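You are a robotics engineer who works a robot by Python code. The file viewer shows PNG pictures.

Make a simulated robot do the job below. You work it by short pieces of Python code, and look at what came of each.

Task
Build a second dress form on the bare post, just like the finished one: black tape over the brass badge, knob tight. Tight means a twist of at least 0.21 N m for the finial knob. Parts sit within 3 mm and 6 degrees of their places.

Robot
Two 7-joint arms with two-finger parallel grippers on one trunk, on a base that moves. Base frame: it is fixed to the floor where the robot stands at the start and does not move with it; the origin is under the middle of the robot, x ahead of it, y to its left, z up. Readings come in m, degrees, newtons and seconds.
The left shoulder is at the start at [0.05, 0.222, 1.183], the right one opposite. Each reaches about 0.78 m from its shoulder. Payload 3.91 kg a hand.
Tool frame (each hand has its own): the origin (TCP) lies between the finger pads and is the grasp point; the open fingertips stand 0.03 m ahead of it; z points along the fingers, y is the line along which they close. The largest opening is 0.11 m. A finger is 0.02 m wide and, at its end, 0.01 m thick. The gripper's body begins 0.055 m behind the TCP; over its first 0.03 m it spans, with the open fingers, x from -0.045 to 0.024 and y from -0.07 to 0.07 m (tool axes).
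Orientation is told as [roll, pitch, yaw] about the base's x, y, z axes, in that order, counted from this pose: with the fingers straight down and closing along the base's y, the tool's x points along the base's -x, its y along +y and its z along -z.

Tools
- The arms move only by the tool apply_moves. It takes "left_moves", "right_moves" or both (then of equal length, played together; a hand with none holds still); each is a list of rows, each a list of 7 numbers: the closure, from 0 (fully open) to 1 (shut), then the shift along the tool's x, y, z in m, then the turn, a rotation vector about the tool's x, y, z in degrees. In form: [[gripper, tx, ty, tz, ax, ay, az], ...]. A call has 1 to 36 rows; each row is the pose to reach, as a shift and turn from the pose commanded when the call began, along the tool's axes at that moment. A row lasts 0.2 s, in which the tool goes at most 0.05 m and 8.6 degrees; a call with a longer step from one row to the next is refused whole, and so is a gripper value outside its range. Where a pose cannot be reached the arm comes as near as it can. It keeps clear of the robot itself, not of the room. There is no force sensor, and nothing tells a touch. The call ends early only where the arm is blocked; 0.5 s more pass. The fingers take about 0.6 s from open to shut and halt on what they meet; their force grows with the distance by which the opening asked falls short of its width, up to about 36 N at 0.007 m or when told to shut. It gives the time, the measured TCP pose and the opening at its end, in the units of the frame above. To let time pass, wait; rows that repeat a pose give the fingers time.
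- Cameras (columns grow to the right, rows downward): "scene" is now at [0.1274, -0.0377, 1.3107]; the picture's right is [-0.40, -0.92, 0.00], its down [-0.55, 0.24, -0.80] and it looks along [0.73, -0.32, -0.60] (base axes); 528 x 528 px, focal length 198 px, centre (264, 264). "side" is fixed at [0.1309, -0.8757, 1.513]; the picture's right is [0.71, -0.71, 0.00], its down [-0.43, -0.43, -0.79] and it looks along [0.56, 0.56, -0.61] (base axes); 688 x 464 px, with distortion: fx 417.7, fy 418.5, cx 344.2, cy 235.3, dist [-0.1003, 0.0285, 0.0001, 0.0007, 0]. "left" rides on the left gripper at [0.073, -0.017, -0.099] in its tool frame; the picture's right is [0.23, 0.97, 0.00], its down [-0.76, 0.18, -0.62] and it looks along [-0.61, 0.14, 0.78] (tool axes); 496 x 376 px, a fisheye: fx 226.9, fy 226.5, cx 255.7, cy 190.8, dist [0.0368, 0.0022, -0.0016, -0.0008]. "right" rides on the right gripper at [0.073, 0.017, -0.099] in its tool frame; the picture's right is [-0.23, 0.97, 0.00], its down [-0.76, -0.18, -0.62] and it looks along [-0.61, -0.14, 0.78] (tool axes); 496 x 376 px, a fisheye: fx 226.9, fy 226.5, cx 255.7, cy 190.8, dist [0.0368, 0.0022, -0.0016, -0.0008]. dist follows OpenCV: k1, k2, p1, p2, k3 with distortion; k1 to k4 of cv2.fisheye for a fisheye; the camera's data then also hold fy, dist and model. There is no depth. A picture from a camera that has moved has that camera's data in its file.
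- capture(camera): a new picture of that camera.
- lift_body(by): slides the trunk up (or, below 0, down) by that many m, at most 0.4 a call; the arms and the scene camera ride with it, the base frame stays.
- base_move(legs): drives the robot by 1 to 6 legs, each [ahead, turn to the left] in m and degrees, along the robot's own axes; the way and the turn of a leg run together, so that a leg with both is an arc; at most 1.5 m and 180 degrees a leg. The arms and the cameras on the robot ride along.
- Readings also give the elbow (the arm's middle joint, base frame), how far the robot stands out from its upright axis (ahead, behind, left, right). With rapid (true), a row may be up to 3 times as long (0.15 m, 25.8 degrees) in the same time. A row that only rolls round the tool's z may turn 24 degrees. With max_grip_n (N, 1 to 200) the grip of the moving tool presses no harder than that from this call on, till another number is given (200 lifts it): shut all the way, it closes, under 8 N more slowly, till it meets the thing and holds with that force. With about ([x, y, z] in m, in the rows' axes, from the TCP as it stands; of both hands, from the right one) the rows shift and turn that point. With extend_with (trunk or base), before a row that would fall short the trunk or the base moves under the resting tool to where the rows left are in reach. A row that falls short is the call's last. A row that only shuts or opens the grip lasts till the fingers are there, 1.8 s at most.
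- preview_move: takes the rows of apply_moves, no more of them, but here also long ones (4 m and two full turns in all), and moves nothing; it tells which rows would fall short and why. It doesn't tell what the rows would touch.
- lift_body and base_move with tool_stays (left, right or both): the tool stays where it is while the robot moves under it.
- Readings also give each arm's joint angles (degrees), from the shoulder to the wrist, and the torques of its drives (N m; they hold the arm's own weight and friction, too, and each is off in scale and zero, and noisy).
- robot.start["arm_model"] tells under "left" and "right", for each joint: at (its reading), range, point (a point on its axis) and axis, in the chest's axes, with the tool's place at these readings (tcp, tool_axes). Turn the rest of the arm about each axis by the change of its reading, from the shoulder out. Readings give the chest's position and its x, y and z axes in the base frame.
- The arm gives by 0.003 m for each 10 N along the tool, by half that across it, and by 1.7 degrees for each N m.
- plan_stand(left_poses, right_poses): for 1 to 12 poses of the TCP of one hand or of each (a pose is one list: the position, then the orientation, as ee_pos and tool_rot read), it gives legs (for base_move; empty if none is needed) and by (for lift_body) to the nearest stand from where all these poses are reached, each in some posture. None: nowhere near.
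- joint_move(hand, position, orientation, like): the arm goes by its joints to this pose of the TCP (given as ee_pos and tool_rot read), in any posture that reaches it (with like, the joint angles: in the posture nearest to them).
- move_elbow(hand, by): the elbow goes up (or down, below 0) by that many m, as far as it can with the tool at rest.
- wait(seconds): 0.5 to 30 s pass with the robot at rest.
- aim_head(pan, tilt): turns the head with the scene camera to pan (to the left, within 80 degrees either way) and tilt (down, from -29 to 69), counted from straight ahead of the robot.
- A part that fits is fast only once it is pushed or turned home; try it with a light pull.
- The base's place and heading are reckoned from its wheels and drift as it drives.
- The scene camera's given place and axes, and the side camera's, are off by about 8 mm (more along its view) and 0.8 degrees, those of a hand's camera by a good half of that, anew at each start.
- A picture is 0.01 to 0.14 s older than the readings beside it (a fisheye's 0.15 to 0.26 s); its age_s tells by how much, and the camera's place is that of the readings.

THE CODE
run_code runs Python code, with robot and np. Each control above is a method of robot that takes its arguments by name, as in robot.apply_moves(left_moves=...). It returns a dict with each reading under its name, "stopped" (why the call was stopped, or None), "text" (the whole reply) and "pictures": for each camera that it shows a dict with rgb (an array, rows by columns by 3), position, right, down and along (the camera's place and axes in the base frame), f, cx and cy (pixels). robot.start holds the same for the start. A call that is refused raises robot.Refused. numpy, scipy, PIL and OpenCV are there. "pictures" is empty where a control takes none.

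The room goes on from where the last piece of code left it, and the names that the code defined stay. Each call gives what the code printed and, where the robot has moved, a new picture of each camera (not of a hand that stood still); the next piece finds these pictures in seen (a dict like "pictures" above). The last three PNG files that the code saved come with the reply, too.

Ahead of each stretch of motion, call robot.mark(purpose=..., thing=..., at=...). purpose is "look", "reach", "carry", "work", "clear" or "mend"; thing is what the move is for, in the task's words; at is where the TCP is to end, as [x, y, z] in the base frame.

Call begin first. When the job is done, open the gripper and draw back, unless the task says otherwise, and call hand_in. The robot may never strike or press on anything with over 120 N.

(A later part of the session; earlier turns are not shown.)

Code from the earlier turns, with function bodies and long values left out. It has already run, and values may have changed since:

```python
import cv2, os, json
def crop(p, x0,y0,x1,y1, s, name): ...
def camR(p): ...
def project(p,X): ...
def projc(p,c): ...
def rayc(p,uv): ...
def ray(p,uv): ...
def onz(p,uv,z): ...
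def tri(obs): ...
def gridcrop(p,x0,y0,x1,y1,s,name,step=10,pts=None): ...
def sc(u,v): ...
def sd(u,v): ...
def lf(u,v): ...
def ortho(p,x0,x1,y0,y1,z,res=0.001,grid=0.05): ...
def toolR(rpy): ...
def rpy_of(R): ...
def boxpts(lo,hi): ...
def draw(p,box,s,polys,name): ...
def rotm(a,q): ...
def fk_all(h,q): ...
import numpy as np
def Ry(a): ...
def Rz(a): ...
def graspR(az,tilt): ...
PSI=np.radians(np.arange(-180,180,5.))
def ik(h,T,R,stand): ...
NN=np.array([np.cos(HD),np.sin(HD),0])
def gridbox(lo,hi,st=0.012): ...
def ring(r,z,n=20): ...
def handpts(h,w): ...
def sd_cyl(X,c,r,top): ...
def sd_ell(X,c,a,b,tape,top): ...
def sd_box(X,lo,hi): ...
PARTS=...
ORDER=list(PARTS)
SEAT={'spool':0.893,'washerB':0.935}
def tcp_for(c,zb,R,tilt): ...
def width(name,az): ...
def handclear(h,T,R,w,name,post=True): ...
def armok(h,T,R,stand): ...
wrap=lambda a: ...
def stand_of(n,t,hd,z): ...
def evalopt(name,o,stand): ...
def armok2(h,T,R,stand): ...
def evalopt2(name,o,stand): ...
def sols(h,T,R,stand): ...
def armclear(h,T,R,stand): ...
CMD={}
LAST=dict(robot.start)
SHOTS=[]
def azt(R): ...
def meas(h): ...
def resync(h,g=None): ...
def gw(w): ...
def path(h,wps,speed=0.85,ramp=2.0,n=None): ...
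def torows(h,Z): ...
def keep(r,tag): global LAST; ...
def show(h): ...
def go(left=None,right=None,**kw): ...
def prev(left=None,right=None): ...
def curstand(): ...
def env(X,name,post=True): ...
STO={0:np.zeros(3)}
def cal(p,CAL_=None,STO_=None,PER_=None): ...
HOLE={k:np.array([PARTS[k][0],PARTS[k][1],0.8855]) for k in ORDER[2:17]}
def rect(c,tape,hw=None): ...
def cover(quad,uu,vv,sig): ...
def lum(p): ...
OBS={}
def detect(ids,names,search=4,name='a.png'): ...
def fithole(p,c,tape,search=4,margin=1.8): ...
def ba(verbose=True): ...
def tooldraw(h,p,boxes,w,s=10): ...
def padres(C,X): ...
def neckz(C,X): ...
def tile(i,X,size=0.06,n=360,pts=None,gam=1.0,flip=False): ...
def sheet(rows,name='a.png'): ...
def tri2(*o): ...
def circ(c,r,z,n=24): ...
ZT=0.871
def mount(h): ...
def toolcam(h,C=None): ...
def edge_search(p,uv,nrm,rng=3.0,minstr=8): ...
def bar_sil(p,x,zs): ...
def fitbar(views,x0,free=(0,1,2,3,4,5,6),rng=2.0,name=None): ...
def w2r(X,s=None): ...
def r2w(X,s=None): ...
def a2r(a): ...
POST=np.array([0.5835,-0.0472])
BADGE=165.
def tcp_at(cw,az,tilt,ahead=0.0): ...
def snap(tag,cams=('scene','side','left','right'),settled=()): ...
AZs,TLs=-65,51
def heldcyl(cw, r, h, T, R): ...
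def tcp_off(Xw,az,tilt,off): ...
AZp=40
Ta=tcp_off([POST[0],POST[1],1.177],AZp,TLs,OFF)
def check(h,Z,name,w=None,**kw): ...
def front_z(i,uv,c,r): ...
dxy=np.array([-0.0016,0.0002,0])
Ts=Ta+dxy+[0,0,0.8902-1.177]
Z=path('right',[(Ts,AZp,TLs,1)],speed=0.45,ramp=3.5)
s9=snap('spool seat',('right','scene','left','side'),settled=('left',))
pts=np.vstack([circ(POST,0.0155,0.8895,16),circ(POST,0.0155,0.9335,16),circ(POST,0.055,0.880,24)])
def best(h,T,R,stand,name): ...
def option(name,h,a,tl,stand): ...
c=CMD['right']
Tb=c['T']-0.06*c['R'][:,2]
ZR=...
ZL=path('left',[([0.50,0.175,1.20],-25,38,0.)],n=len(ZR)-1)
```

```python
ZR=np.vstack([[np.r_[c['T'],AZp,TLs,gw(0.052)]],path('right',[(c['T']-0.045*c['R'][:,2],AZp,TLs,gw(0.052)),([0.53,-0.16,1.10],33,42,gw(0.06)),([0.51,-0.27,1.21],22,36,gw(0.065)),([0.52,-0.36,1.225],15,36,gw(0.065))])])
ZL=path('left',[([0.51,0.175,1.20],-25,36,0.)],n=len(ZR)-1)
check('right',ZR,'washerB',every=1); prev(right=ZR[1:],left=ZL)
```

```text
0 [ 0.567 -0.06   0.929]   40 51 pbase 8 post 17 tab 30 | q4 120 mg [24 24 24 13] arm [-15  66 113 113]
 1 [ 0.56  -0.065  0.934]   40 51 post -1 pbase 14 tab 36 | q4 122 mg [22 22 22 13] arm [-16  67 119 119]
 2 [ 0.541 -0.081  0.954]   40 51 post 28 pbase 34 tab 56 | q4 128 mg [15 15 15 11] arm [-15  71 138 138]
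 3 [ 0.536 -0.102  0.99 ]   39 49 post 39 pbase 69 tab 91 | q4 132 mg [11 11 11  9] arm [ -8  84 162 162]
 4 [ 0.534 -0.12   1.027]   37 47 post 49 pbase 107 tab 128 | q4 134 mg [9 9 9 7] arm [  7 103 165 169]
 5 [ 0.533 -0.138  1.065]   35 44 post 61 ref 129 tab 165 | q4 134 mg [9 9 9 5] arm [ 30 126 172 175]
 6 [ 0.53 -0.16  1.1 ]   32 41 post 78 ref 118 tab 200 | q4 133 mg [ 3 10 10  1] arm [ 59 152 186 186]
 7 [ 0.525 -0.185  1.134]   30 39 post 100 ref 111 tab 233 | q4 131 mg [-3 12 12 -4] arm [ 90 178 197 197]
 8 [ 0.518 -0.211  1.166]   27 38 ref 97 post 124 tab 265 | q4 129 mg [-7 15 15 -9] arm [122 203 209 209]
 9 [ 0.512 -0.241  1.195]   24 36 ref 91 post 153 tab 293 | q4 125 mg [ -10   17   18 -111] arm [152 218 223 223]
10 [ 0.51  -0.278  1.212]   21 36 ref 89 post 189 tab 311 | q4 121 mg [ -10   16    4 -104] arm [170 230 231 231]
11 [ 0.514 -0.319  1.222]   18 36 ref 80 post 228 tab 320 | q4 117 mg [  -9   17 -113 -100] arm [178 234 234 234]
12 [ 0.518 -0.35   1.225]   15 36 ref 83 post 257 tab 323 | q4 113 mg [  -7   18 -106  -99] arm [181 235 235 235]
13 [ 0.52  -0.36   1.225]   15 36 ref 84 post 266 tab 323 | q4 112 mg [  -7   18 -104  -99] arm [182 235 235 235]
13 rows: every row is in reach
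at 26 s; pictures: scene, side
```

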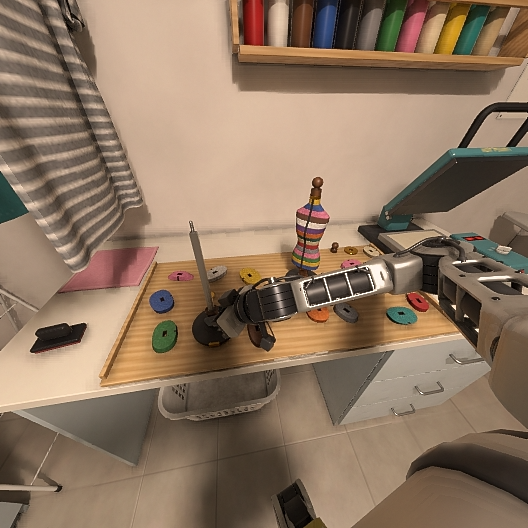

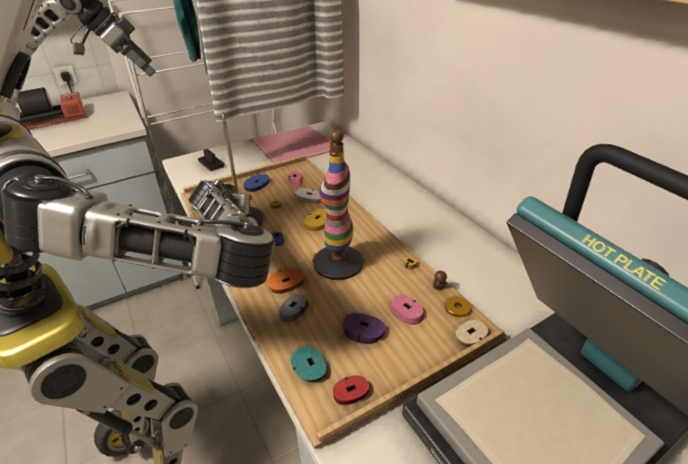

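```python
def grip(h,g,**kw):
    c=CMD[h]; return go(**{h:[np.r_[c['T'],c['az'],c['tilt'],g]]},**kw)
robot.mark(purpose='clear',thing='wooden spool',at=[0.52,-0.36,1.225])
grip('right',gw(0.052))
c=CMD['right']
ZR=path('right',[(c['T']-0.045*c['R'][:,2],AZp,TLs,gw(0.052)),([0.53,-0.16,1.10],33,42,gw(0.06)),([0.51,-0.27,1.21],22,36,gw(0.065)),([0.52,-0.36,1.225],15,36,gw(0.065))],ramp=2.5)
ZL=path('left',[([0.51,0.175,1.20],-25,36,0.)],n=len(ZR))
r=go(right=ZR,left=ZL)
s10=snap('after spool')
```

```text
right at [ 0.566  -0.0599  0.927 ] az,tilt [40.3 51.1] err mm [-1.   0.3 -1.6] rot [-0.03 -0.16  0.34] w 0.0525 q [69.6, 46.6, -95.0, 120.3, 25.8, -43.5, 57.4] elbow [0.3671, -0.4261, 1.1038] chest [0.1137, -0.0001, 1.1825]
left at [0.511  0.1767 1.2004] az,tilt [-24.9  35.8] err mm [1.  1.7 0.4] rot [0.16 0.15 0.06] w 0.1102 q [122.9, 61.5, -87.9, 126.4, 96.9, -78.7, 43.7] elbow [0.2945, 0.4728, 1.2713] chest [0.1137, -0.002, 1.184]
right at [ 0.519  -0.3582  1.2259] az,tilt [15.4 35.9] err mm [-1.   1.8  0.9] rot [0.21 0.16 0.38] w 0.0646 q [109.7, 82.4, -69.9, 112.7, 97.9, -90.8, 18.0] elbow [0.2165, -0.5145, 1.2084] chest [0.1137, -0.002, 1.184]
left #37 TCP by camera data - cmd mm [-0.5 -0.3  1. ] [ 0.16 -0.04  0.13]
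right #38 TCP by camera data - cmd mm [-0.5 -0.  -0.9] [0.14 0.12 0.28]
at 30 s; pictures: scene, right, left, side
```

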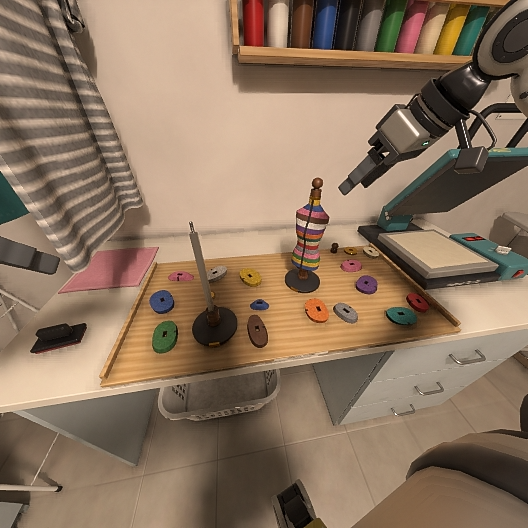

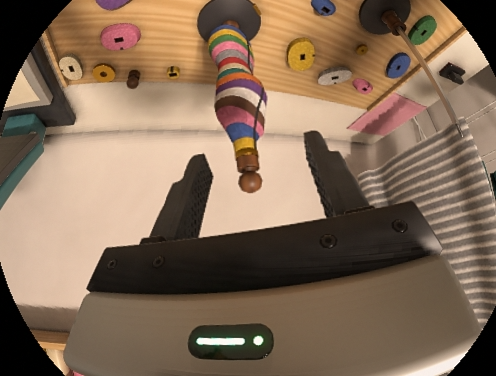

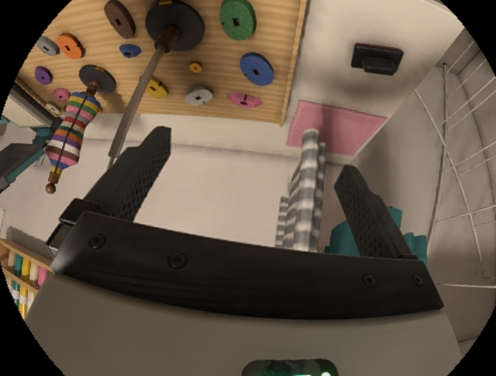

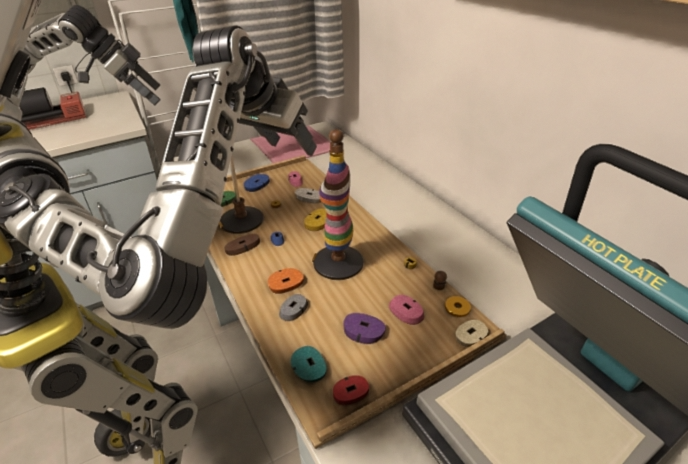

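```python
print(project(cal(SHOTS[5]),[[0.677,0.195,z] for z in (1.06,1.15,1.25)]), project(cal(SHOTS[4]),[[0.677,0.195,z] for z in (1.06,1.2,1.33)]))
def sweep(legs,dz=0):
    st=curstand(); o=np.array([st[0],st[1],0]); B0=Rz(np.radians(st[2]))[0]; pts={}
    for h in CMD:
        c=CMD[h]; pts[h+'hand']=((np.vstack(handpts(h,0.11*(1-c['g'])))@c['R'].T+c['T']-o)@B0+[0,0,dz],0)
        E=np.array(LAST[h+'_elbow']); W=c['T']-0.19*c['R'][:,2]; pts[h+'arm']=((np.linspace(E,W,10)-o)@B0+[0,0,dz],0.062)
    hip=np.array([[0.09,0.2,0.85],[0.09,-0.2,0.85]])
    x,y,hd=st[:3]; mins={}; hipn=0
    for a,t in legs:
        for k in range(30):
            hd+=t/60; x+=a/30*np.cos(np.radians(hd)); y+=a/30*np.sin(np.radians(hd)); hd+=t/60
            B=Rz(np.radians(hd))[0]; hipn=max(hipn,((hip@B.T+[x,y,0])@NN).max())
            for n_,(X,r_) in pts.items():
                for e,v in env(r2w(X@B.T+[x,y,0]),'washerB').items():
                    if e in('post','ref','hot','towel'): mins[(n_,e)]=min(mins.get((n_,e),9),v.min()-r_)
    print('end',round(x,3),round(y,3),round(hd,1),'hip n',round(hipn,3),{k:int(v*1000) for k,v in mins.items() if v<0.08})
sweep([[0,-45],[0.129,0],[0,45]],0.05)
sweep([[0,-65],[0.06,0],[0.08,65]],0.05)
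sweep([[0,-75],[0.03,0],[0.11,75]],0.05)
```

```text
[[211.4611 118.034 ]
 [205.6059  86.8658]
 [198.6631  49.1479]] [[ 84.1272 243.9968]
 [ 45.5819 183.321 ]
 [ -8.8506  97.6365]]
end 0.205 -0.094 -0.2 hip n 0.402 {('lefthand', 'post'): 51, ('lefthand', 'towel'): 41, ('leftarm', 'towel'): -37, ('righthand', 'ref'): 70}
end 0.203 -0.097 -0.2 hip n 0.361 {('lefthand', 'post'): 51, ('lefthand', 'ref'): 68, ('lefthand', 'towel'): 46, ('leftarm', 'towel'): 0, ('righthand', 'ref'): 73}
end 0.202 -0.094 -0.2 hip n 0.354 {('lefthand', 'post'): 51, ('lefthand', 'towel'): 42, ('leftarm', 'towel'): 5, ('righthand', 'ref'): 71}
at 30 s; pictures: none, as the robot has not moved
```

```python
legs=[[0,-75],[0.052,0],[0.07,75],[0.028,0]]
sweep(legs,0.05)
```

```text
end 0.207 -0.092 -0.2 hip n 0.358 {('lefthand', 'post'): 51, ('lefthand', 'ref'): 74, ('lefthand', 'towel'): 39, ('leftarm', 'towel'): 9, ('righthand', 'ref'): 68}
at 30 s; pictures: none, as the robot has not moved
```

```python
robot.mark(purpose='reach',thing='big brass washer',at=[0.61,-0.45,1.275])
r=robot.lift_body(by=0.05); keep(r,''); print(r['stopped'],r['chest position'],r['trunk travel left (down, up)'])
r=robot.base_move(legs=legs); keep(r,''); print(r['text'])
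STANDID=2; STO[2]=STO[1].copy()
for h in CMD: resync(h)
s11=snap('B',settled=('left','right'))
```

```text
None [0.1145, -0.0014, 1.2314] [-0.475, 0.008]
t: 39.6
left_ee_pos: [0.5998, 0.1009, 1.2501]
left_tool_rot: [0.3, -36.0, -22.7]
left_gripper_width: 0.1102
left_joint angles: [124.2, 61.4, -89.0, 126.3, 97.2, -78.4, 43.9]
left_joint torques: [7.26, -1.7, 4.89, -3.28, -0.34, 0.47, 0.03]
left_elbow: [0.3725, 0.3915, 1.3213]
right_ee_pos: [0.6284, -0.432, 1.2751]
right_tool_rot: [0.1, -36.1, 17.4]
right_gripper_width: 0.0646
right_joint angles: [117.1, 82.5, -77.7, 112.6, 98.6, -89.9, 17.9]
right_joint torques: [4.92, -3.23, 3.46, -1.4, -0.08, 0.77, -0.05]
right_elbow: [0.3262, -0.598, 1.2619]
trunk travel left (down, up): [-0.473, 0.009]
robot x, y, heading: [0.2059, -0.089, 1.9]
stands out: [0.448, 0.293, 0.533, 0.576]
chest position: [0.2088, -0.0878, 1.2328]
chest axes: [[0.9993, 0.037, -0.0009], [-0.037, 0.9993, 0.0], [0.0009, 0.0, 1.0]]
head pan, tilt: [-23.3, 37.2]
left #41 TCP by camera data - cmd mm [ 1.2 -0.3 -0.2] [-0.11 -0.05 -0.18]
right #42 TCP by camera data - cmd mm [ 0.6 -0.7 -0.7] [ 0.04  0.11 -0.11]
at 40 s; pictures: scene, right, left, side
```

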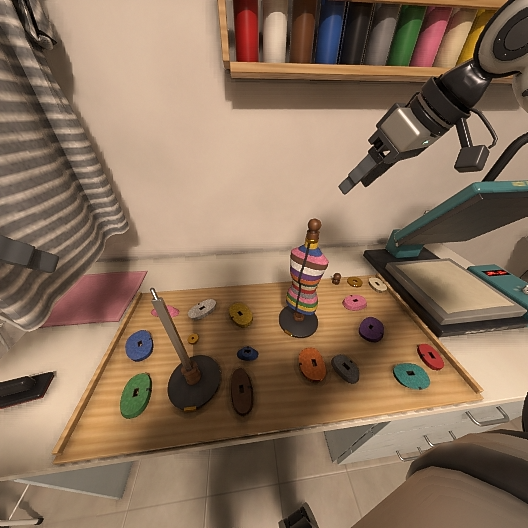

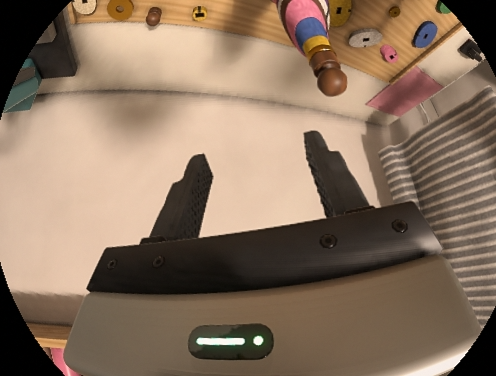

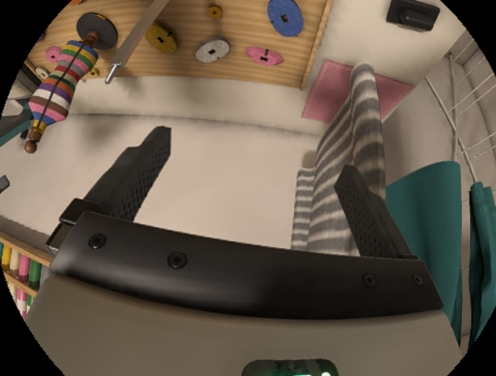

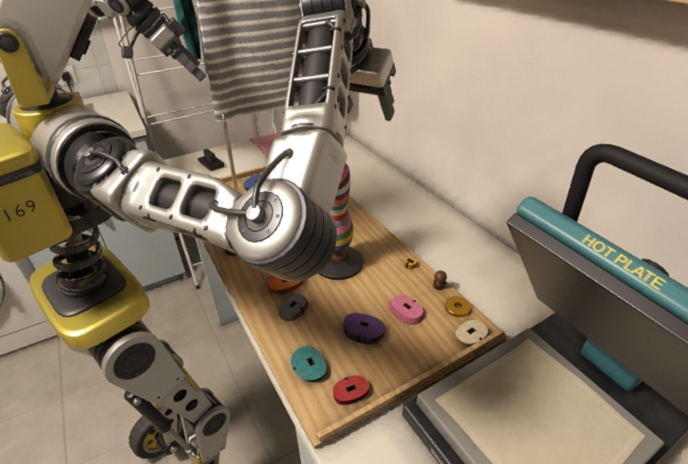

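```python
def curstand():
    c=LAST['chest position']; ax=LAST['chest axes'][0]; return (c[0],c[1],np.degrees(np.arctan2(ax[1],ax[0])),c[2])
print([(p['id'],p['cam'],p['tag']) for p in SHOTS[20:]])
detect([39],ORDER[2:17],7,'b.png')
e=np.array([np.r_[onz(cal(SHOTS[39]),OBS[(39,k)],HOLE[k][2])[0]-HOLE[k]][:2] for k in HOLE if (39,k) in OBS]); print((e*1000).round(1).T)
```

```text
[(20, 'right', 'spool pre2'), (21, 'side', 'spool pre2'), (22, 'right', 'spool gripped'), (23, 'side', 'spool gripped'), (24, 'right', 'spool above'), (25, 'scene', 'spool above'), (26, 'left', 'spool above'), (27, 'side', 'spool above'), (28, 'right', 'spool in'), (29, 'scene', 'spool in'), (30, 'left', 'spool in'), (31, 'right', 'spool seat'), (32, 'scene', 'spool seat'), (33, 'left', 'spool seat'), (34, 'side', 'spool seat'), (35, 'scene', 'after spool'), (36, 'side', 'after spool'), (37, 'left', 'after spool'), (38, 'right', 'after spool'), (39, 'scene', 'B'), (40, 'side', 'B'), (41, 'left', 'B'), (42, 'right', 'B')]
[[-0.5 -0.8 -1.1 -1.5 -1.1 -0.5 -1.1 -1.7 -0.3 -0.3]
 [-0.4 -0.3 -0.2 -0.4  0.1 -0.3 -0.1 -0.5 -0.2 -0.9]]
at 40 s; pictures: b.png
```

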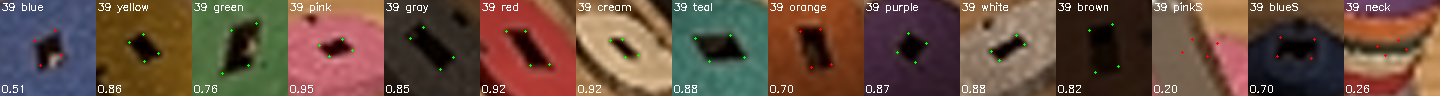

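```python
detect([17,24,28,31,35,37,38,41,42],ORDER[2:17],4,'b.png')
MOUNT={h:mount(h) for h in CMD}
ba()
```

```text
scene [-1.7 -2.6 -0.2] [ 0.11 -0.3   0.05] sd [1.  1.  0.6] [0.09 0.09 0.06]
side [ 4.1  1.2 10.3] [-0.1  -0.09 -0.31] sd [1.5 1.4 1.4] [0.08 0.08 0.07]
left [-0.3 -1.2  8.8] [-0.24  0.32  0.09] sd [0.3 0.3 0.5] [0.08 0.08 0.05]
right [-0.3  1.3  0.9] [ 0.19 -0.13  0.03] sd [0.3 0.3 0.4] [0.07 0.08 0.05]
stand 1 [-1.  -0.6] -0.12
stand 2 [-2.4 -0.5] -0.06
rms {0: 0.08, 1: 0.1, 2: 0.08, 3: 0.08, 4: 0.06, 5: 0.07, 6: 0.08, 7: 0.12, 8: 0.07, 9: 0.07, 10: 0.12, 11: 0.07, 17: 0.04, 24: 0.16, 28: 0.06, 31: 0.03, 35: 0.07, 37: 0.07, 38: 0.09, 39: 0.12, 41: 0.07, 42: 0.08}
bad []
blue [0.721  0.0747 0.8842] [0.8 0.6 0.5]
blueS [ 0.5997 -0.1793  0.8843] [0.6 0.5 0.5]
brown [ 0.5225 -0.1409  0.8844] [0.6 0.5 0.5]
cream [ 0.6723 -0.6816  0.8839] [1.  0.9 0.6]
gray [ 0.4789 -0.3861  0.8842] [0.6 0.6 0.5]
green [0.5982 0.0718 0.8843] [0.6 0.5 0.5]
neck [ 0.7523 -0.473   0.8842] [0.9 0.8 0.6]
orange [ 0.5141 -0.3204  0.8842] [0.6 0.5 0.5]
pink [ 0.6372 -0.5538  0.8841] [0.8 0.8 0.5]
pinkS [0.82   0.0179 0.8842] [0.8 0.7 0.5]
purple [ 0.5427 -0.5239  0.8843] [0.8 0.7 0.5]
red [ 0.424  -0.6029  0.8843] [0.8 0.7 0.5]
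teal [ 0.412  -0.5149  0.8842] [0.7 0.7 0.5]
white [ 0.7835 -0.0918  0.8842] [0.7 0.7 0.5]
yellow [ 0.7216 -0.1944  0.884 ] [0.7 0.6 0.5]
at 40 s; pictures: b.png
```

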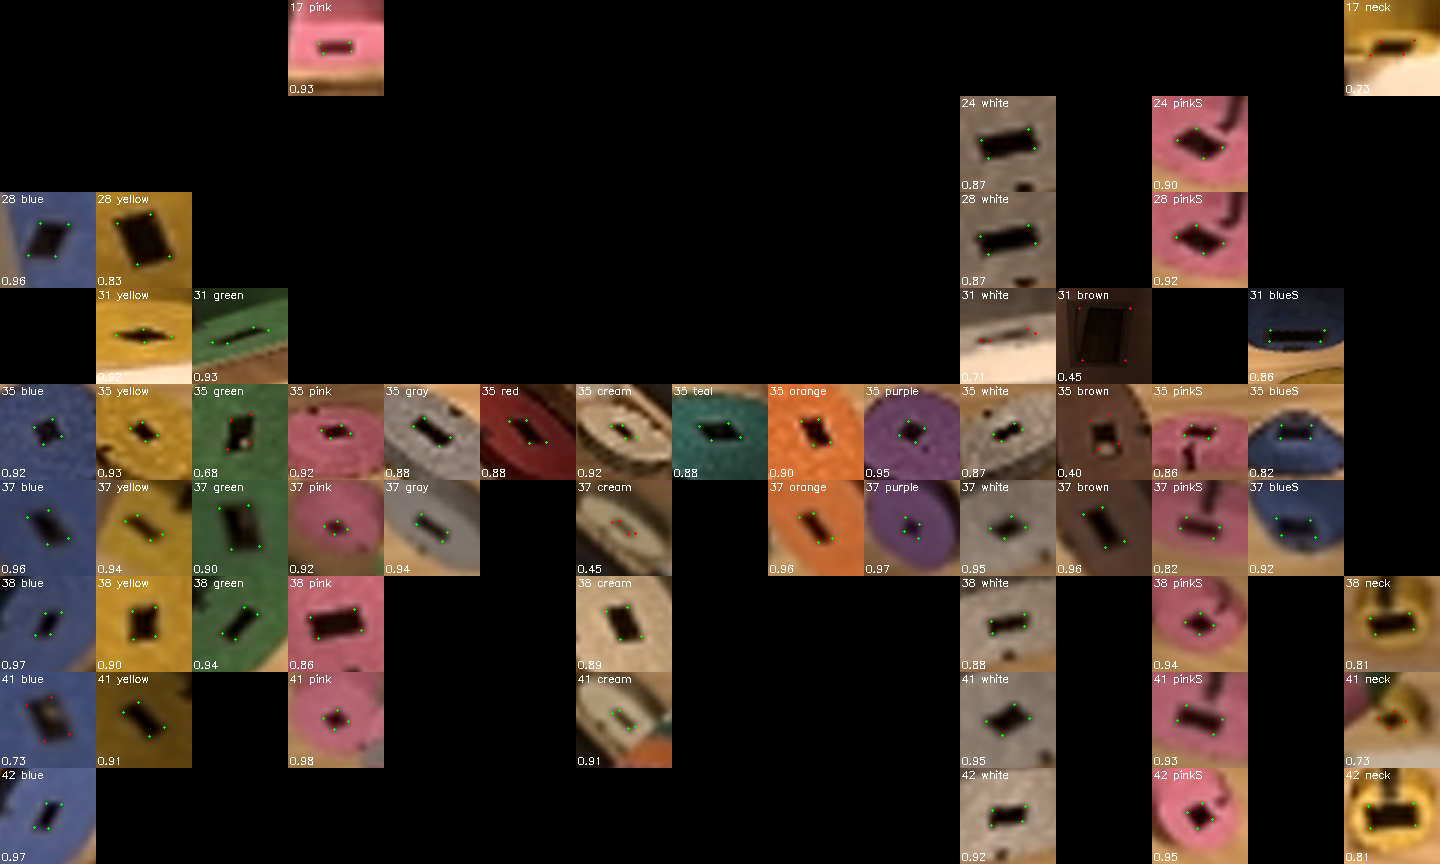

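```python
ZT=0.8707
for k in HOLE: PARTS[k]=(HOLE[k][0],HOLE[k][1])+PARTS[k][2:]
def otile(i,c,z,size=0.11,n=440,az=0,pts=None,gam=1.0,p=None):
    """top view about c at height z; picture up = heading az"""
    p=p or cal(SHOTS[i]); a=np.radians(az); e1=np.array([np.cos(a),np.sin(a),0]); e2=np.array([-np.sin(a),np.cos(a),0])
    g=(n/2-0.5-np.arange(n))*size/n; A,B=np.meshgrid(g,g,indexing='ij'); c=np.array([c[0],c[1],z])
    uv=project(p,c+A.reshape(-1,1)*e1+B.reshape(-1,1)*e2).reshape(n,n,2).astype(np.float32)
    im=p['rgb'] if gam==1 else (255*(p['rgb']/255.)**gam).astype(np.uint8)
    t=cv2.remap(im,uv[...,0],uv[...,1],cv2.INTER_CUBIC)
    for v in np.arange(-0.1,0.1001,0.01):
        k=int(round(n/2-0.5-v*n/size))
        if 0<=k<n:
            cv2.line(t,(k,0),(k,6),(0,255,255),1); cv2.line(t,(0,k),(6,k),(0,255,255),1)
            if round(v*100)%2==0: cv2.putText(t,'%d'%round(v*1000),(k-8,17),0,0.35,(0,255,255),1); cv2.putText(t,'%d'%round(v*1000),(8,k+4),0,0.35,(0,255,255),1)
    if pts is not None:
        for X in np.atleast_2d(pts):
            d=X-c; cv2.circle(t,(int(round(n/2-0.5-d@e2*n/size)),int(round(n/2-0.5-d@e1*n/size))),1,(0,255,0),-1)
    cv2.putText(t,'#%d'%p['id'],(n-40,n-6),0,0.45,(255,255,255),1)
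    return t
wb=np.array([0.719,-0.6235]); pts=np.vstack([circ(wb,0.0245,0.8787),circ(wb,0.008,0.8787,12)])
sheet([[otile(i,wb,0.8787,0.14,480,pts=pts) for i in (38,40,39)],[otile(i,HOLE['cream'],0.8842,0.14,480,az=-10) for i in (38,40,39)]])
```

```text
at 40 s; pictures: a.png
```

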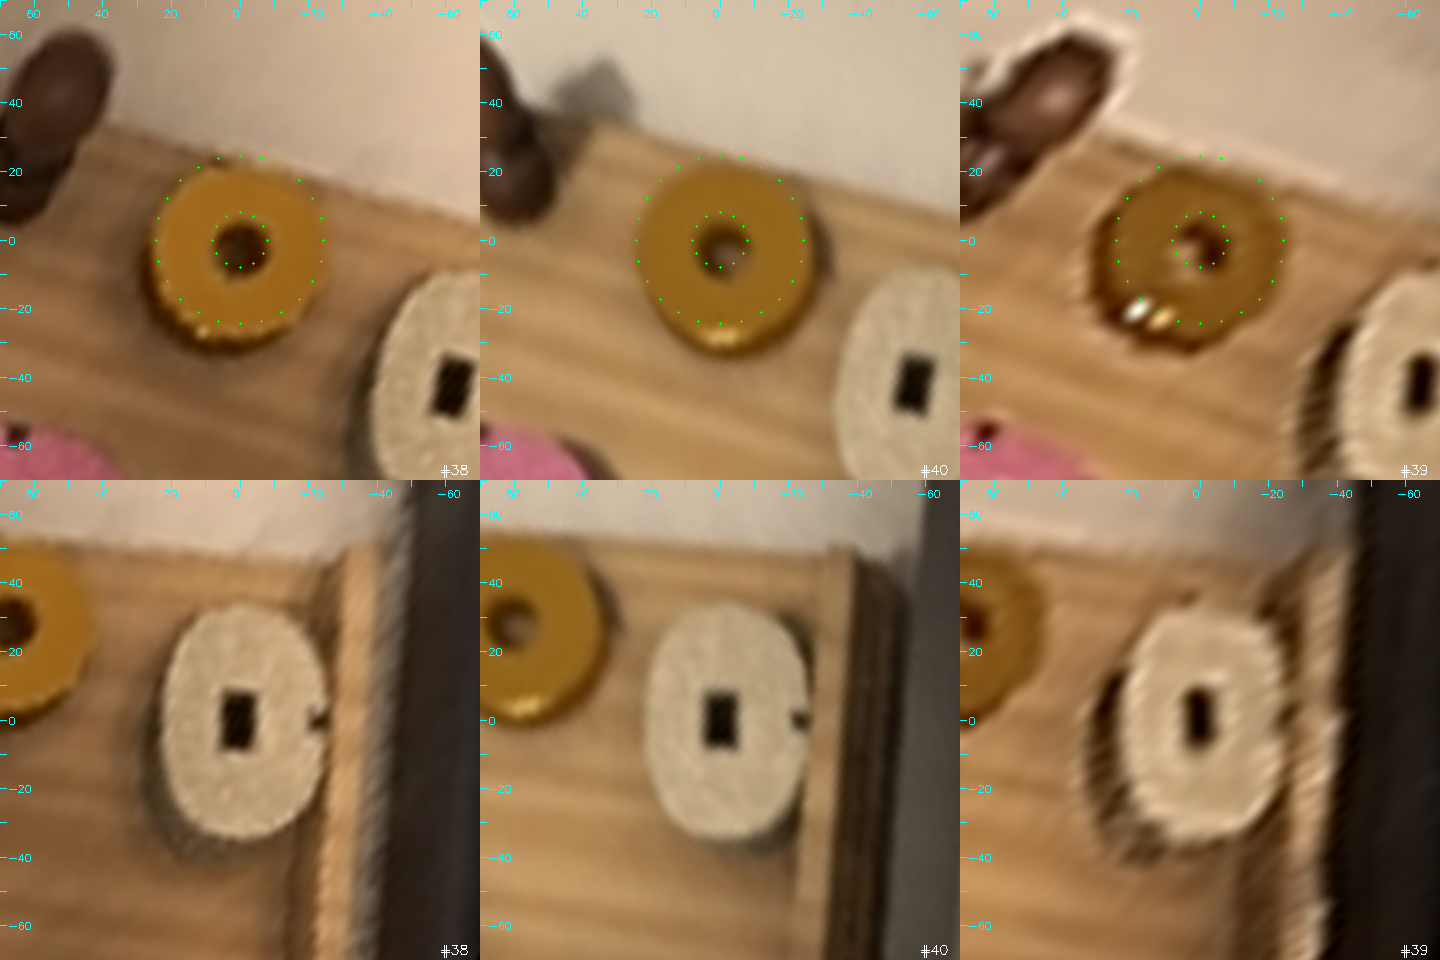

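```python
wb=np.array([0.7158,-0.6243]); PARTS['washerB']=(wb[0],wb[1],None,.05,.05,.008)
PARTS['cream']=PARTS['cream'][:2]+(-100,.068,.05,.0135)
TL=40; az=-5
Tg=tcp_at([wb[0],wb[1],ZT+0.0013],az,TL,0.0); Rg=graspR(az,TL); Tp=Tg-0.04*Rg[:,2]+[0,0,0.02]
Z=path('right',[([0.625,-0.53,1.18],8,38,gw(0.066)),(Tp,az,TL,gw(0.066))],ramp=2.5)
Zall=np.vstack([Z,[np.r_[Tg,az,TL,gw(0.066)]]]); check('right',Zall,'washerB'); prev(right=Zall)
```

```text
0 [ 0.628 -0.439  1.27 ]   16 36 ref 53 hot 189 tab 369 | q4 113 mg [  -6   19 -100  -98] arm [149 159 180 199]
 1 [ 0.627 -0.458  1.255]   15 36 ref 57 hot 171 tab 354 | q4 113 mg [ -4  21 -92 -96] arm [152 155 169 179]
 2 [ 0.625 -0.489  1.228]   12 37 ref 76 hot 143 tab 327 | q4 113 mg [ -1  24 -78 -94] arm [144 142 147 149]
 3 [ 0.625 -0.517  1.199]    9 37 ref 88 hot 118 tab 298 | q4 113 mg [  2  27 -65 -92] arm [126 126 126 126]
 4 [ 0.625 -0.54   1.165]    6 38 hot 98 ref 98 tab 264 | q4 113 mg [  6  30 -53 -92] arm [109 109 109 109]
 5 [ 0.629 -0.56   1.13 ]    4 38 hot 81 ref 114 tab 229 | q4 112 mg [ 11  32 -41 -92] arm [93 93 93 93]
 6 [ 0.636 -0.578  1.094]    2 39 hot 66 ref 126 tab 193 | q4 109 mg [ 17  35 -27 -94] arm [79 79 79 79]
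 7 [ 0.646 -0.594  1.057]    0 39 hot 55 knob 135 tab 156 | q4 105 mg [ 23  38 -11 -97] arm [66 66 66 66]
 8 [ 0.657 -0.606  1.02 ]   -2 39 hot 48 knob 98 tab 119 | q4 100 mg [  29   43   10 -105] arm [56 56 56 56]
 9 [ 0.67  -0.615  0.982]   -3 39 hot 44 knob 61 tab 82 | q4 95 mg [35 49 33 -9] arm [50 50 50 50]
10 [ 0.679 -0.619  0.959]   -4 39 knob 40 hot 44 tab 59 | q4 91 mg [ 40  52  46 -26] arm [48 48 48 48]
11 [ 0.681 -0.62   0.952]   -5 40 knob 33 cream 38 tab 51 | q4 90 mg [ 41  54  50 -32] arm [48 48 48 48]
12 [ 0.707 -0.623  0.901]   -5 40 cream 1 knob 12 tab 1 | q4 78 mg [50 65 65 24] arm [52 52 48 48]
13 rows: every row is in reach
at 40 s; pictures: scene, side
```

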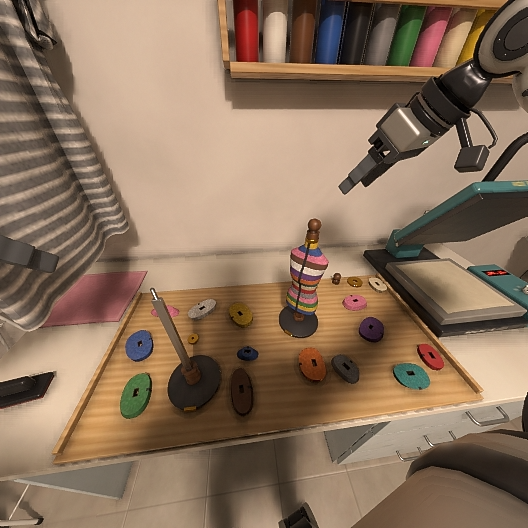

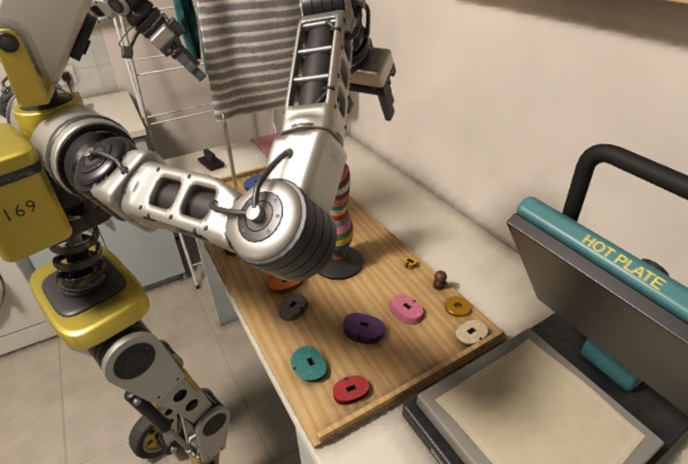

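```python
for a_ in (-5,-12,-18): check('right',[np.r_[tcp_at([wb[0],wb[1],ZT+0.0013],a_,TL),a_,TL,gw(0.059)]],'washerB')
az=-12
Tg=tcp_at([wb[0],wb[1],ZT+0.0013],az,TL,0.0); Rg=graspR(az,TL); Tp=Tg-0.04*Rg[:,2]+[0,0,0.02]
Z=path('right',[([0.625,-0.53,1.18],5,38,gw(0.062)),(Tp,az,TL,gw(0.059))],ramp=2.5)
robot.mark(purpose='reach',thing='big brass washer',at=list(Tg))
r=go(right=Z)
s=snap('washerB pre',('right','side')); pts=np.vstack([circ(wb,0.025,0.8787),circ(wb,0.008,0.8787,12)])
sheet([[otile(s[c]['id'],wb,0.8787,0.10,600,pts=pts) for c in s]])
```

```text
0 [ 0.707 -0.623  0.901]   -5 40 cream 1 knob 16 tab 1 | q4 78 mg [50 65 65 24] arm [52 52 48 48]
 0 [ 0.707 -0.621  0.901]  -12 40 cream 1 knob 14 tab 1 | q4 81 mg [51 62 62 22] arm [62 67 63 63]
 0 [ 0.707 -0.62   0.901]  -18 40 cream 1 knob 14 tab 1 | q4 83 mg [51 61 61 20] arm [60 80 75 73]
right at [ 0.6796 -0.6159  0.9507] az,tilt [-12.1  40. ] err mm [-2.4 -0.1 -1.2] rot [-0.15  0.03 -0.13] w 0.0612 q [84.6, 89.1, -109.9, 94.2, 61.4, -29.2, 38.9] elbow [0.3007, -0.6054, 1.2202] chest [0.2076, -0.0886, 1.2292]
right #43 TCP by camera data - cmd mm [-0.8 -0.5 -1. ] [-0.15  0.11 -0.13]
at 43 s; pictures: scene, right, side, a.png
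```

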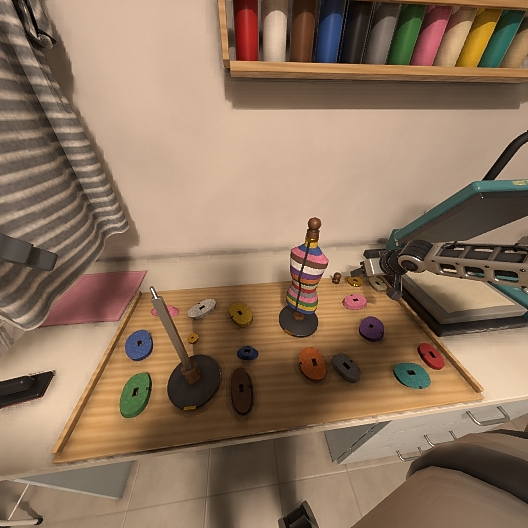

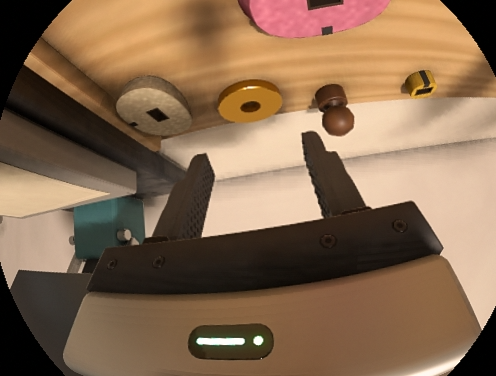

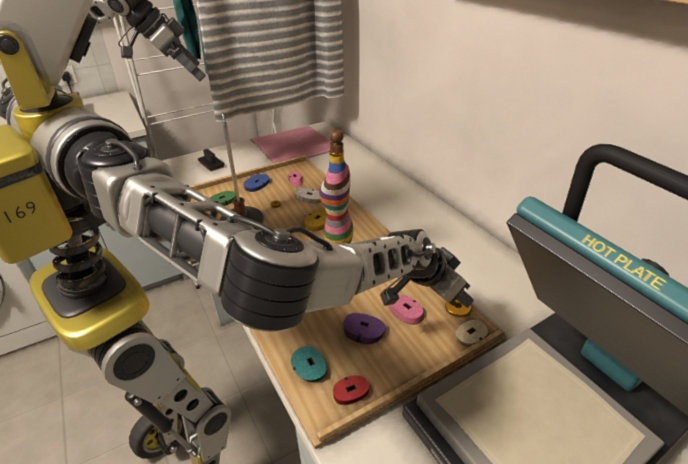

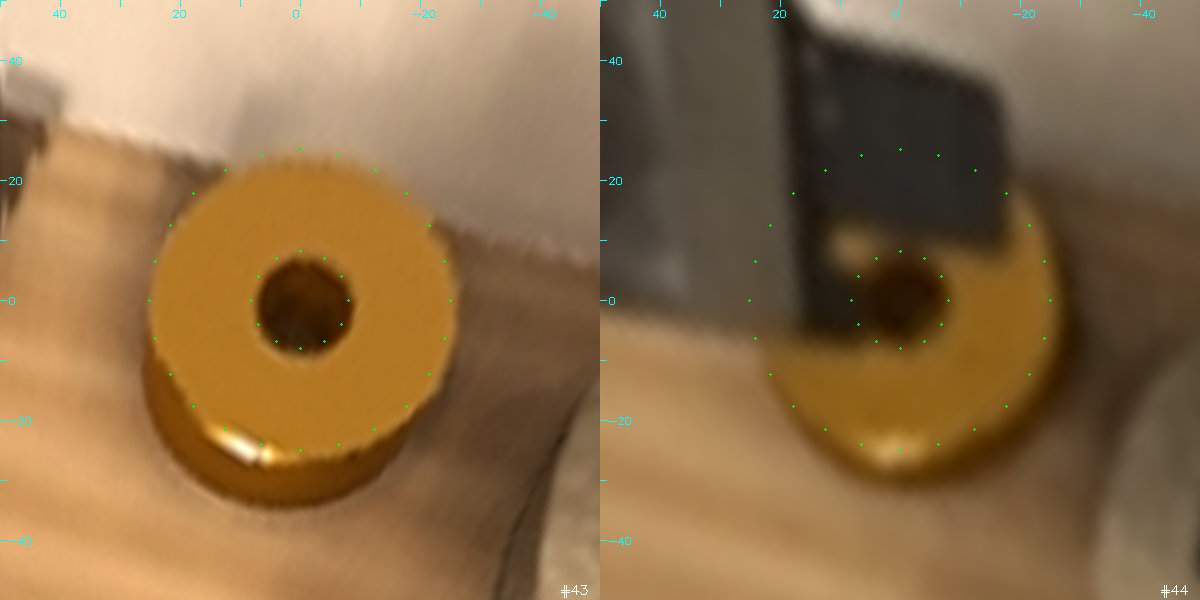

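```python
wb=np.array([0.7152,-0.6249]); PARTS['cream']=(HOLE['cream'][0]-0.0004,HOLE['cream'][1]-0.002,-100,.068,.048,.0135)
for a_ in (-12,-5,0,5): check('right',[np.r_[tcp_at([wb[0],wb[1],ZT+0.0013],a_,TL),a_,TL,gw(0.058)]],'washerB')
```

```text
0 [ 0.707 -0.622  0.901]  -12 40 cream 2 knob 16 tab 1 | q4 82 mg [50 62 62 20] arm [60 67 62 62]
 0 [ 0.706 -0.623  0.901]   -5 40 cream 3 knob 17 tab 1 | q4 79 mg [50 64 65 22] arm [51 51 48 47]
 0 [ 0.706 -0.624  0.901]    0 40 cream 4 knob 17 tab 1 | q4 76 mg [49 64 67 25] arm [39 39 37 37]
 0 [ 0.706 -0.625  0.901]    5 40 cream 7 knob 17 tab 1 | q4 73 mg [47 63 70 27] arm [28 28 27 27]
at 43 s; pictures: none, as the robot has not moved
```

```python
az=3
Tg=tcp_at([wb[0],wb[1],ZT+0.0016],az,TL,0.0)
r=go(right=path('right',[(Tg+[-0.006,0,0.02],az,TL,gw(0.058)),(Tg,az,TL,gw(0.058))],speed=0.42))
grip('right',1.0,max_grip_n=15)
s=snap('washerB gripped',('right','side'))
sheet([[tile(s['right']['id'],[wb[0],wb[1],0.878],0.09,700),tile(s['side']['id'],[wb[0],wb[1],0.878],0.14,700)]])
```

```text
right at [ 0.7042 -0.624   0.9017] az,tilt [ 2.8 39.8] err mm [-2.1  0.8  0.2] rot [-0.01  0.2  -0.2 ] w 0.0582 q [83.1, 79.4, -119.4, 75.9, 114.4, -15.5, -20.3] elbow [0.3474, -0.5953, 1.212] chest [0.2099, -0.0884, 1.2309]
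right at [ 0.7022 -0.6239  0.9009] az,tilt [ 2.8 40. ] err mm [-4.1  0.9 -0.6] rot [-0.   0.  -0.2] w 0.051 q [83.0, 79.4, -119.4, 76.1, 114.2, -15.3, -20.0] elbow [0.3477, -0.595, 1.2118] chest [0.21, -0.0883, 1.2309]
right #45 TCP by camera data - cmd mm [-0.8  1.7  0.1] [-0.09 -0.06 -0.18]
at 45 s; pictures: scene, right, side, a.png
```

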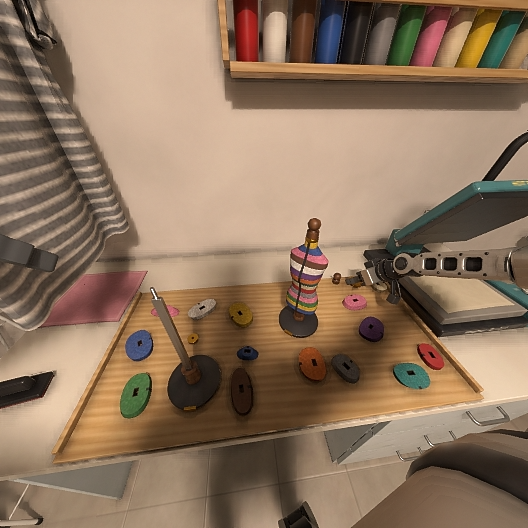

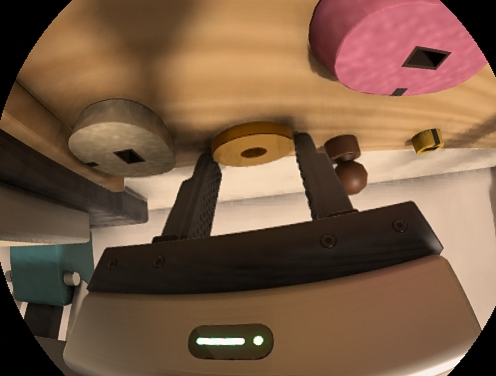

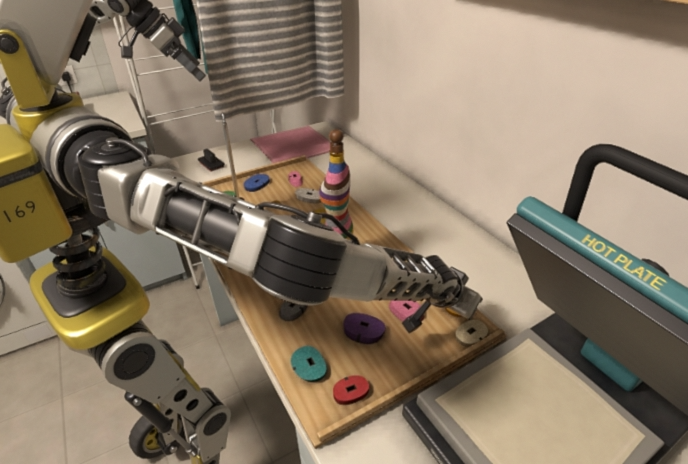

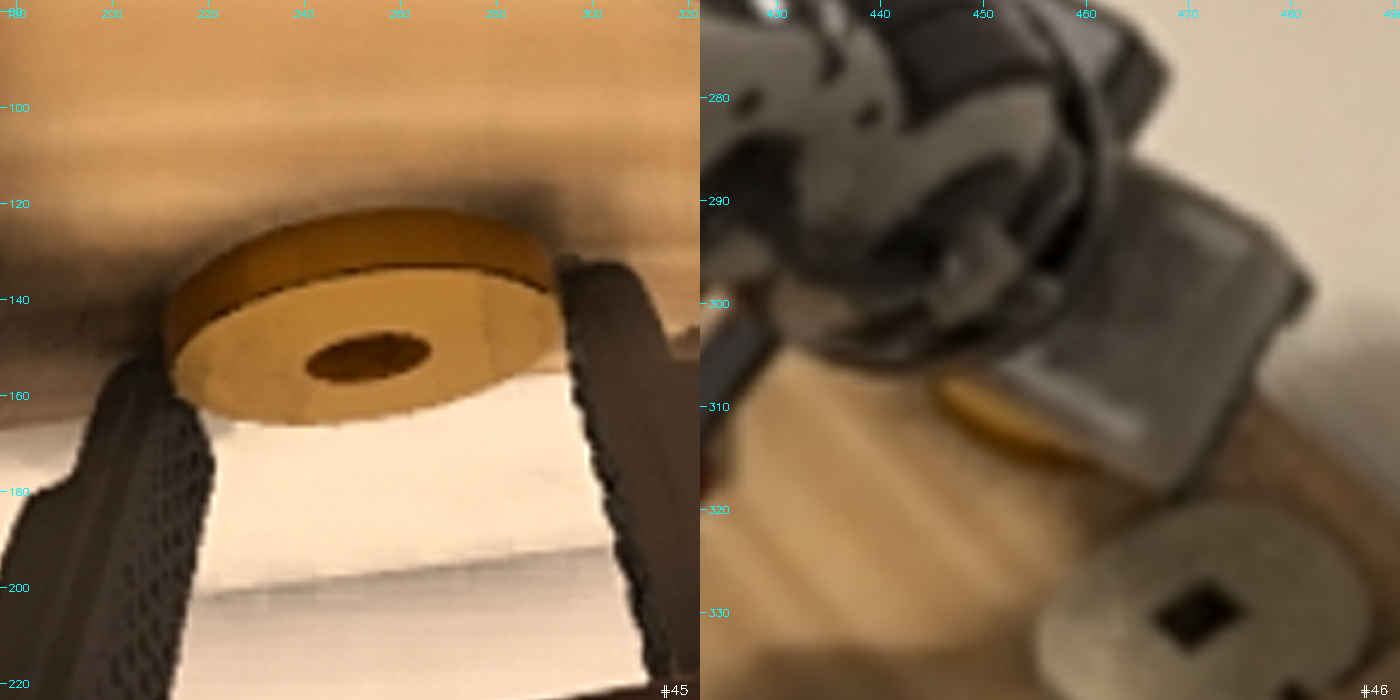

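```python
c=CMD['right']; HELD=heldcyl([wb[0],wb[1],ZT],0.026,0.008,c['T'],c['R']); OFF=c['R'].T@(w2r([wb[0],wb[1],ZT])-c['T']); print(OFF)
AZp=55
Ta=tcp_off([POST[0],POST[1],1.180],AZp,TL,OFF)
Z=path('right',[(c['T']+[-0.008,0.008,0.05],2,38,1),([0.635,-0.54,1.13],6,33,1),([0.595,-0.38,1.25],22,33,1),([0.58,-0.17,1.245],44,38,1),(Ta,AZp,TL,1)],ramp=3)
Zd=[np.r_[tcp_off([POST[0],POST[1],z],AZp,TL,OFF),AZp,TL,1] for z in (1.1,1.0,0.935)]
check('right',np.vstack([Z,Zd]),'washerB',held=HELD,w=0.051); prev(right=np.vstack([Z,Zd]))
```

```text
[ 0.0107 -0.      0.0312]
 0 [ 0.705 -0.624  0.908]    2 39 cream 11 knob 19 tab 8 held:cream 21 | q4 76 mg [47 62 67 22] arm [34 34 32 32]
 1 [ 0.702 -0.621  0.929]    2 38 knob 18 cream 24 tab 28 held:cream 26 | q4 80 mg [43 59 64  5] arm [38 38 35 35]
 2 [ 0.696 -0.614  0.963]    2 37 knob 34 hot 44 tab 62 held:knob 33 | q4 86 mg [ 36  54  58 -23] arm [44 44 41 41]
 3 [ 0.684 -0.603  1.001]    2 36 hot 53 knob 69 tab 100 held:knob 61 | q4 92 mg [ 29  47  47 -21] arm [52 52 50 51]
 4 [ 0.671 -0.59   1.039]    3 34 hot 64 knob 108 tab 137 held:knob 96 | q4 98 mg [ 21  41  11 -11] arm [63 63 62 63]
 5 [ 0.657 -0.573  1.075]    3 33 hot 75 ref 117 tab 173 held:knob 132 | q4 103 mg [  14   35  -25 -107] arm [77 77 77 77]
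 6 [ 0.643 -0.554  1.109]    5 33 hot 90 ref 108 tab 207 held:ref 129 | q4 108 mg [   8   30  -46 -101] arm [94 94 94 94]
 7 [ 0.631 -0.531  1.142]    6 33 ref 93 hot 109 tab 240 held:ref 106 | q4 112 mg [  3  26 -58 -98] arm [116 115 116 116]
 8 [ 0.622 -0.505  1.173]    8 33 ref 74 hot 132 tab 272 held:ref 82 | q4 116 mg [ -2  23 -67 -95] arm [139 136 137 139]
 9 [ 0.613 -0.476  1.203]   11 33 ref 67 hot 157 tab 301 held:ref 69 | q4 118 mg [ -5  20 -76 -94] arm [157 154 160 164]
10 [ 0.605 -0.443  1.228]   15 33 ref 44 hot 186 tab 326 held:ref 55 | q4 120 mg [ -8  18 -85 -93] arm [160 168 182 194]
11 [ 0.599 -0.406  1.246]   19 33 ref 35 hot 220 tab 344 held:ref 28 | q4 121 mg [-11  16 -96 -94] arm [152 172 200 208]
12 [ 0.593 -0.365  1.25 ]   23 33 ref 36 hot 257 tab 348 held:ref 16 | q4 124 mg [ -12   15 -112  -97] arm [154 162 204 204]
13 [ 0.589 -0.323  1.25 ]   27 33 ref 26 post 234 tab 348 held:ref 23 | q4 127 mg [ -13   14    7 -102] arm [124 147 199 199]
14 [ 0.585 -0.281  1.249]   32 34 ref 43 post 194 tab 347 held:ref 52 | q4 129 mg [ -13   14   15 -110] arm [ 91 139 183 197]
15 [ 0.583 -0.239  1.248]   36 36 ref 79 post 154 tab 346 held:ref 88 | q4 130 mg [-14  14  14  -4] arm [ 54 145 162 198]
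16 [ 0.581 -0.198  1.246]   41 37 ref 111 post 117 tab 345 held:post 120 | q4 130 mg [-14  14  14   7] arm [ 23 120 153 201]
17 [ 0.58  -0.156  1.244]   45 38 post 83 ref 134 tab 343 held:post 81 | q4 128 mg [-13  14  15  15] arm [  5  89 159 207]
18 [ 0.579 -0.115  1.234]   49 39 post 52 ref 161 tab 333 held:post 43 | q4 127 mg [-11  15  17  17] arm [  7  61 145 203]
19 [ 0.579 -0.082  1.221]   52 39 post 28 ref 183 tab 321 held:post 22 | q4 125 mg [-9 16 18 18] arm [ 19  42 123 195]
20 [ 0.579 -0.063  1.213]   54 39 post 22 ref 195 tab 313 held:post 19 | q4 124 mg [-7 17 20 20] arm [ 27  32 110 182]
21 [ 0.579 -0.056  1.211]   55 40 post 22 ref 199 tab 310 held:post 22 | q4 123 mg [-6 18 20 20] arm [ 30  28 106 177]
22 [ 0.579 -0.056  1.131]   55 40 post 18 ref 168 tab 230 held:post 18 | q4 128 mg [ 3 15 15 15] arm [ 58  26  73 117]
23 [ 0.579 -0.056  1.031]   55 40 post 6 pbase 108 tab 130 held:post 18 | q4 128 mg [15 15 15 15] arm [50 51 51 77]
24 [ 0.579 -0.056  0.966]   55 40 post 6 pbase 43 tab 65 held:post 18 | q4 124 mg [20 20 20 17] arm [33 66 31 51]
25 rows: every row is in reach
at 45 s; pictures: scene, side
```

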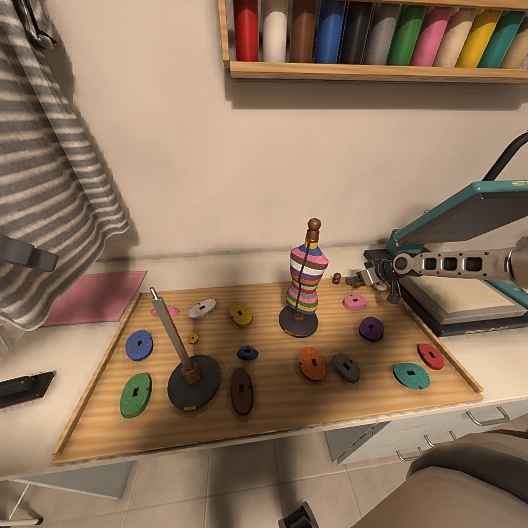

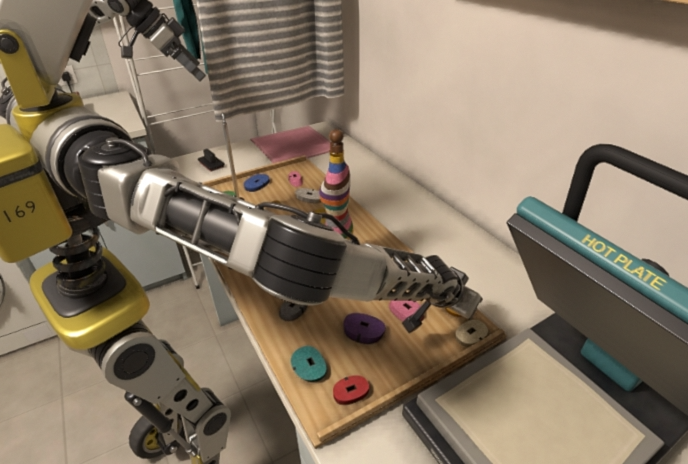

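```python
Z=path('right',[(c['T']+[-0.008,0.008,0.05],2,38,1),([0.635,-0.54,1.14],6,33,1),([0.595,-0.38,1.27],22,33,1),([0.58,-0.17,1.255],44,38,1),(Ta,AZp,TL,1)],ramp=3)
robot.mark(purpose='carry',thing='big brass washer',at=list(Zd[-1][:3]))
r=go(right=Z)
s=snap('washerB above',('right','scene','left'),settled=('left',))
pts=np.array([[POST[0],POST[1],1.1623],[POST[0],POST[1],1.143]]); pts=np.vstack([pts,circ(POST,0.0255,1.188,24),circ(POST,0.008,1.188,12),circ(POST,0.0255,1.180,24)])
sheet([[tile(s[c]['id'],[POST[0],POST[1],1.165],0.08,600,pts=pts) for c in ('right','scene')],[tile(s['left']['id'],[POST[0],POST[1],1.165],0.08,600,pts=pts)]])
```

```text
right at [ 0.5781 -0.0554  1.2103] az,tilt [54.9 40.1] err mm [-1.   1.  -0.5] rot [ 0.26  0.19 -0.14] w 0.0505 q [113.9, 32.7, -87.1, 123.7, 88.3, -61.5, 45.9] elbow [0.5089, -0.446, 1.3388] chest [0.2094, -0.0883, 1.2315]
right #47 TCP by camera data - cmd mm [-0.5  0.3  0.5] [ 0.14  0.19 -0.05]
left #49 TCP by camera data - cmd mm [ 0.  -0.   0.1] [-0.06 -0.06 -0.1 ]
at 50 s; pictures: scene, right, side, a.png
```

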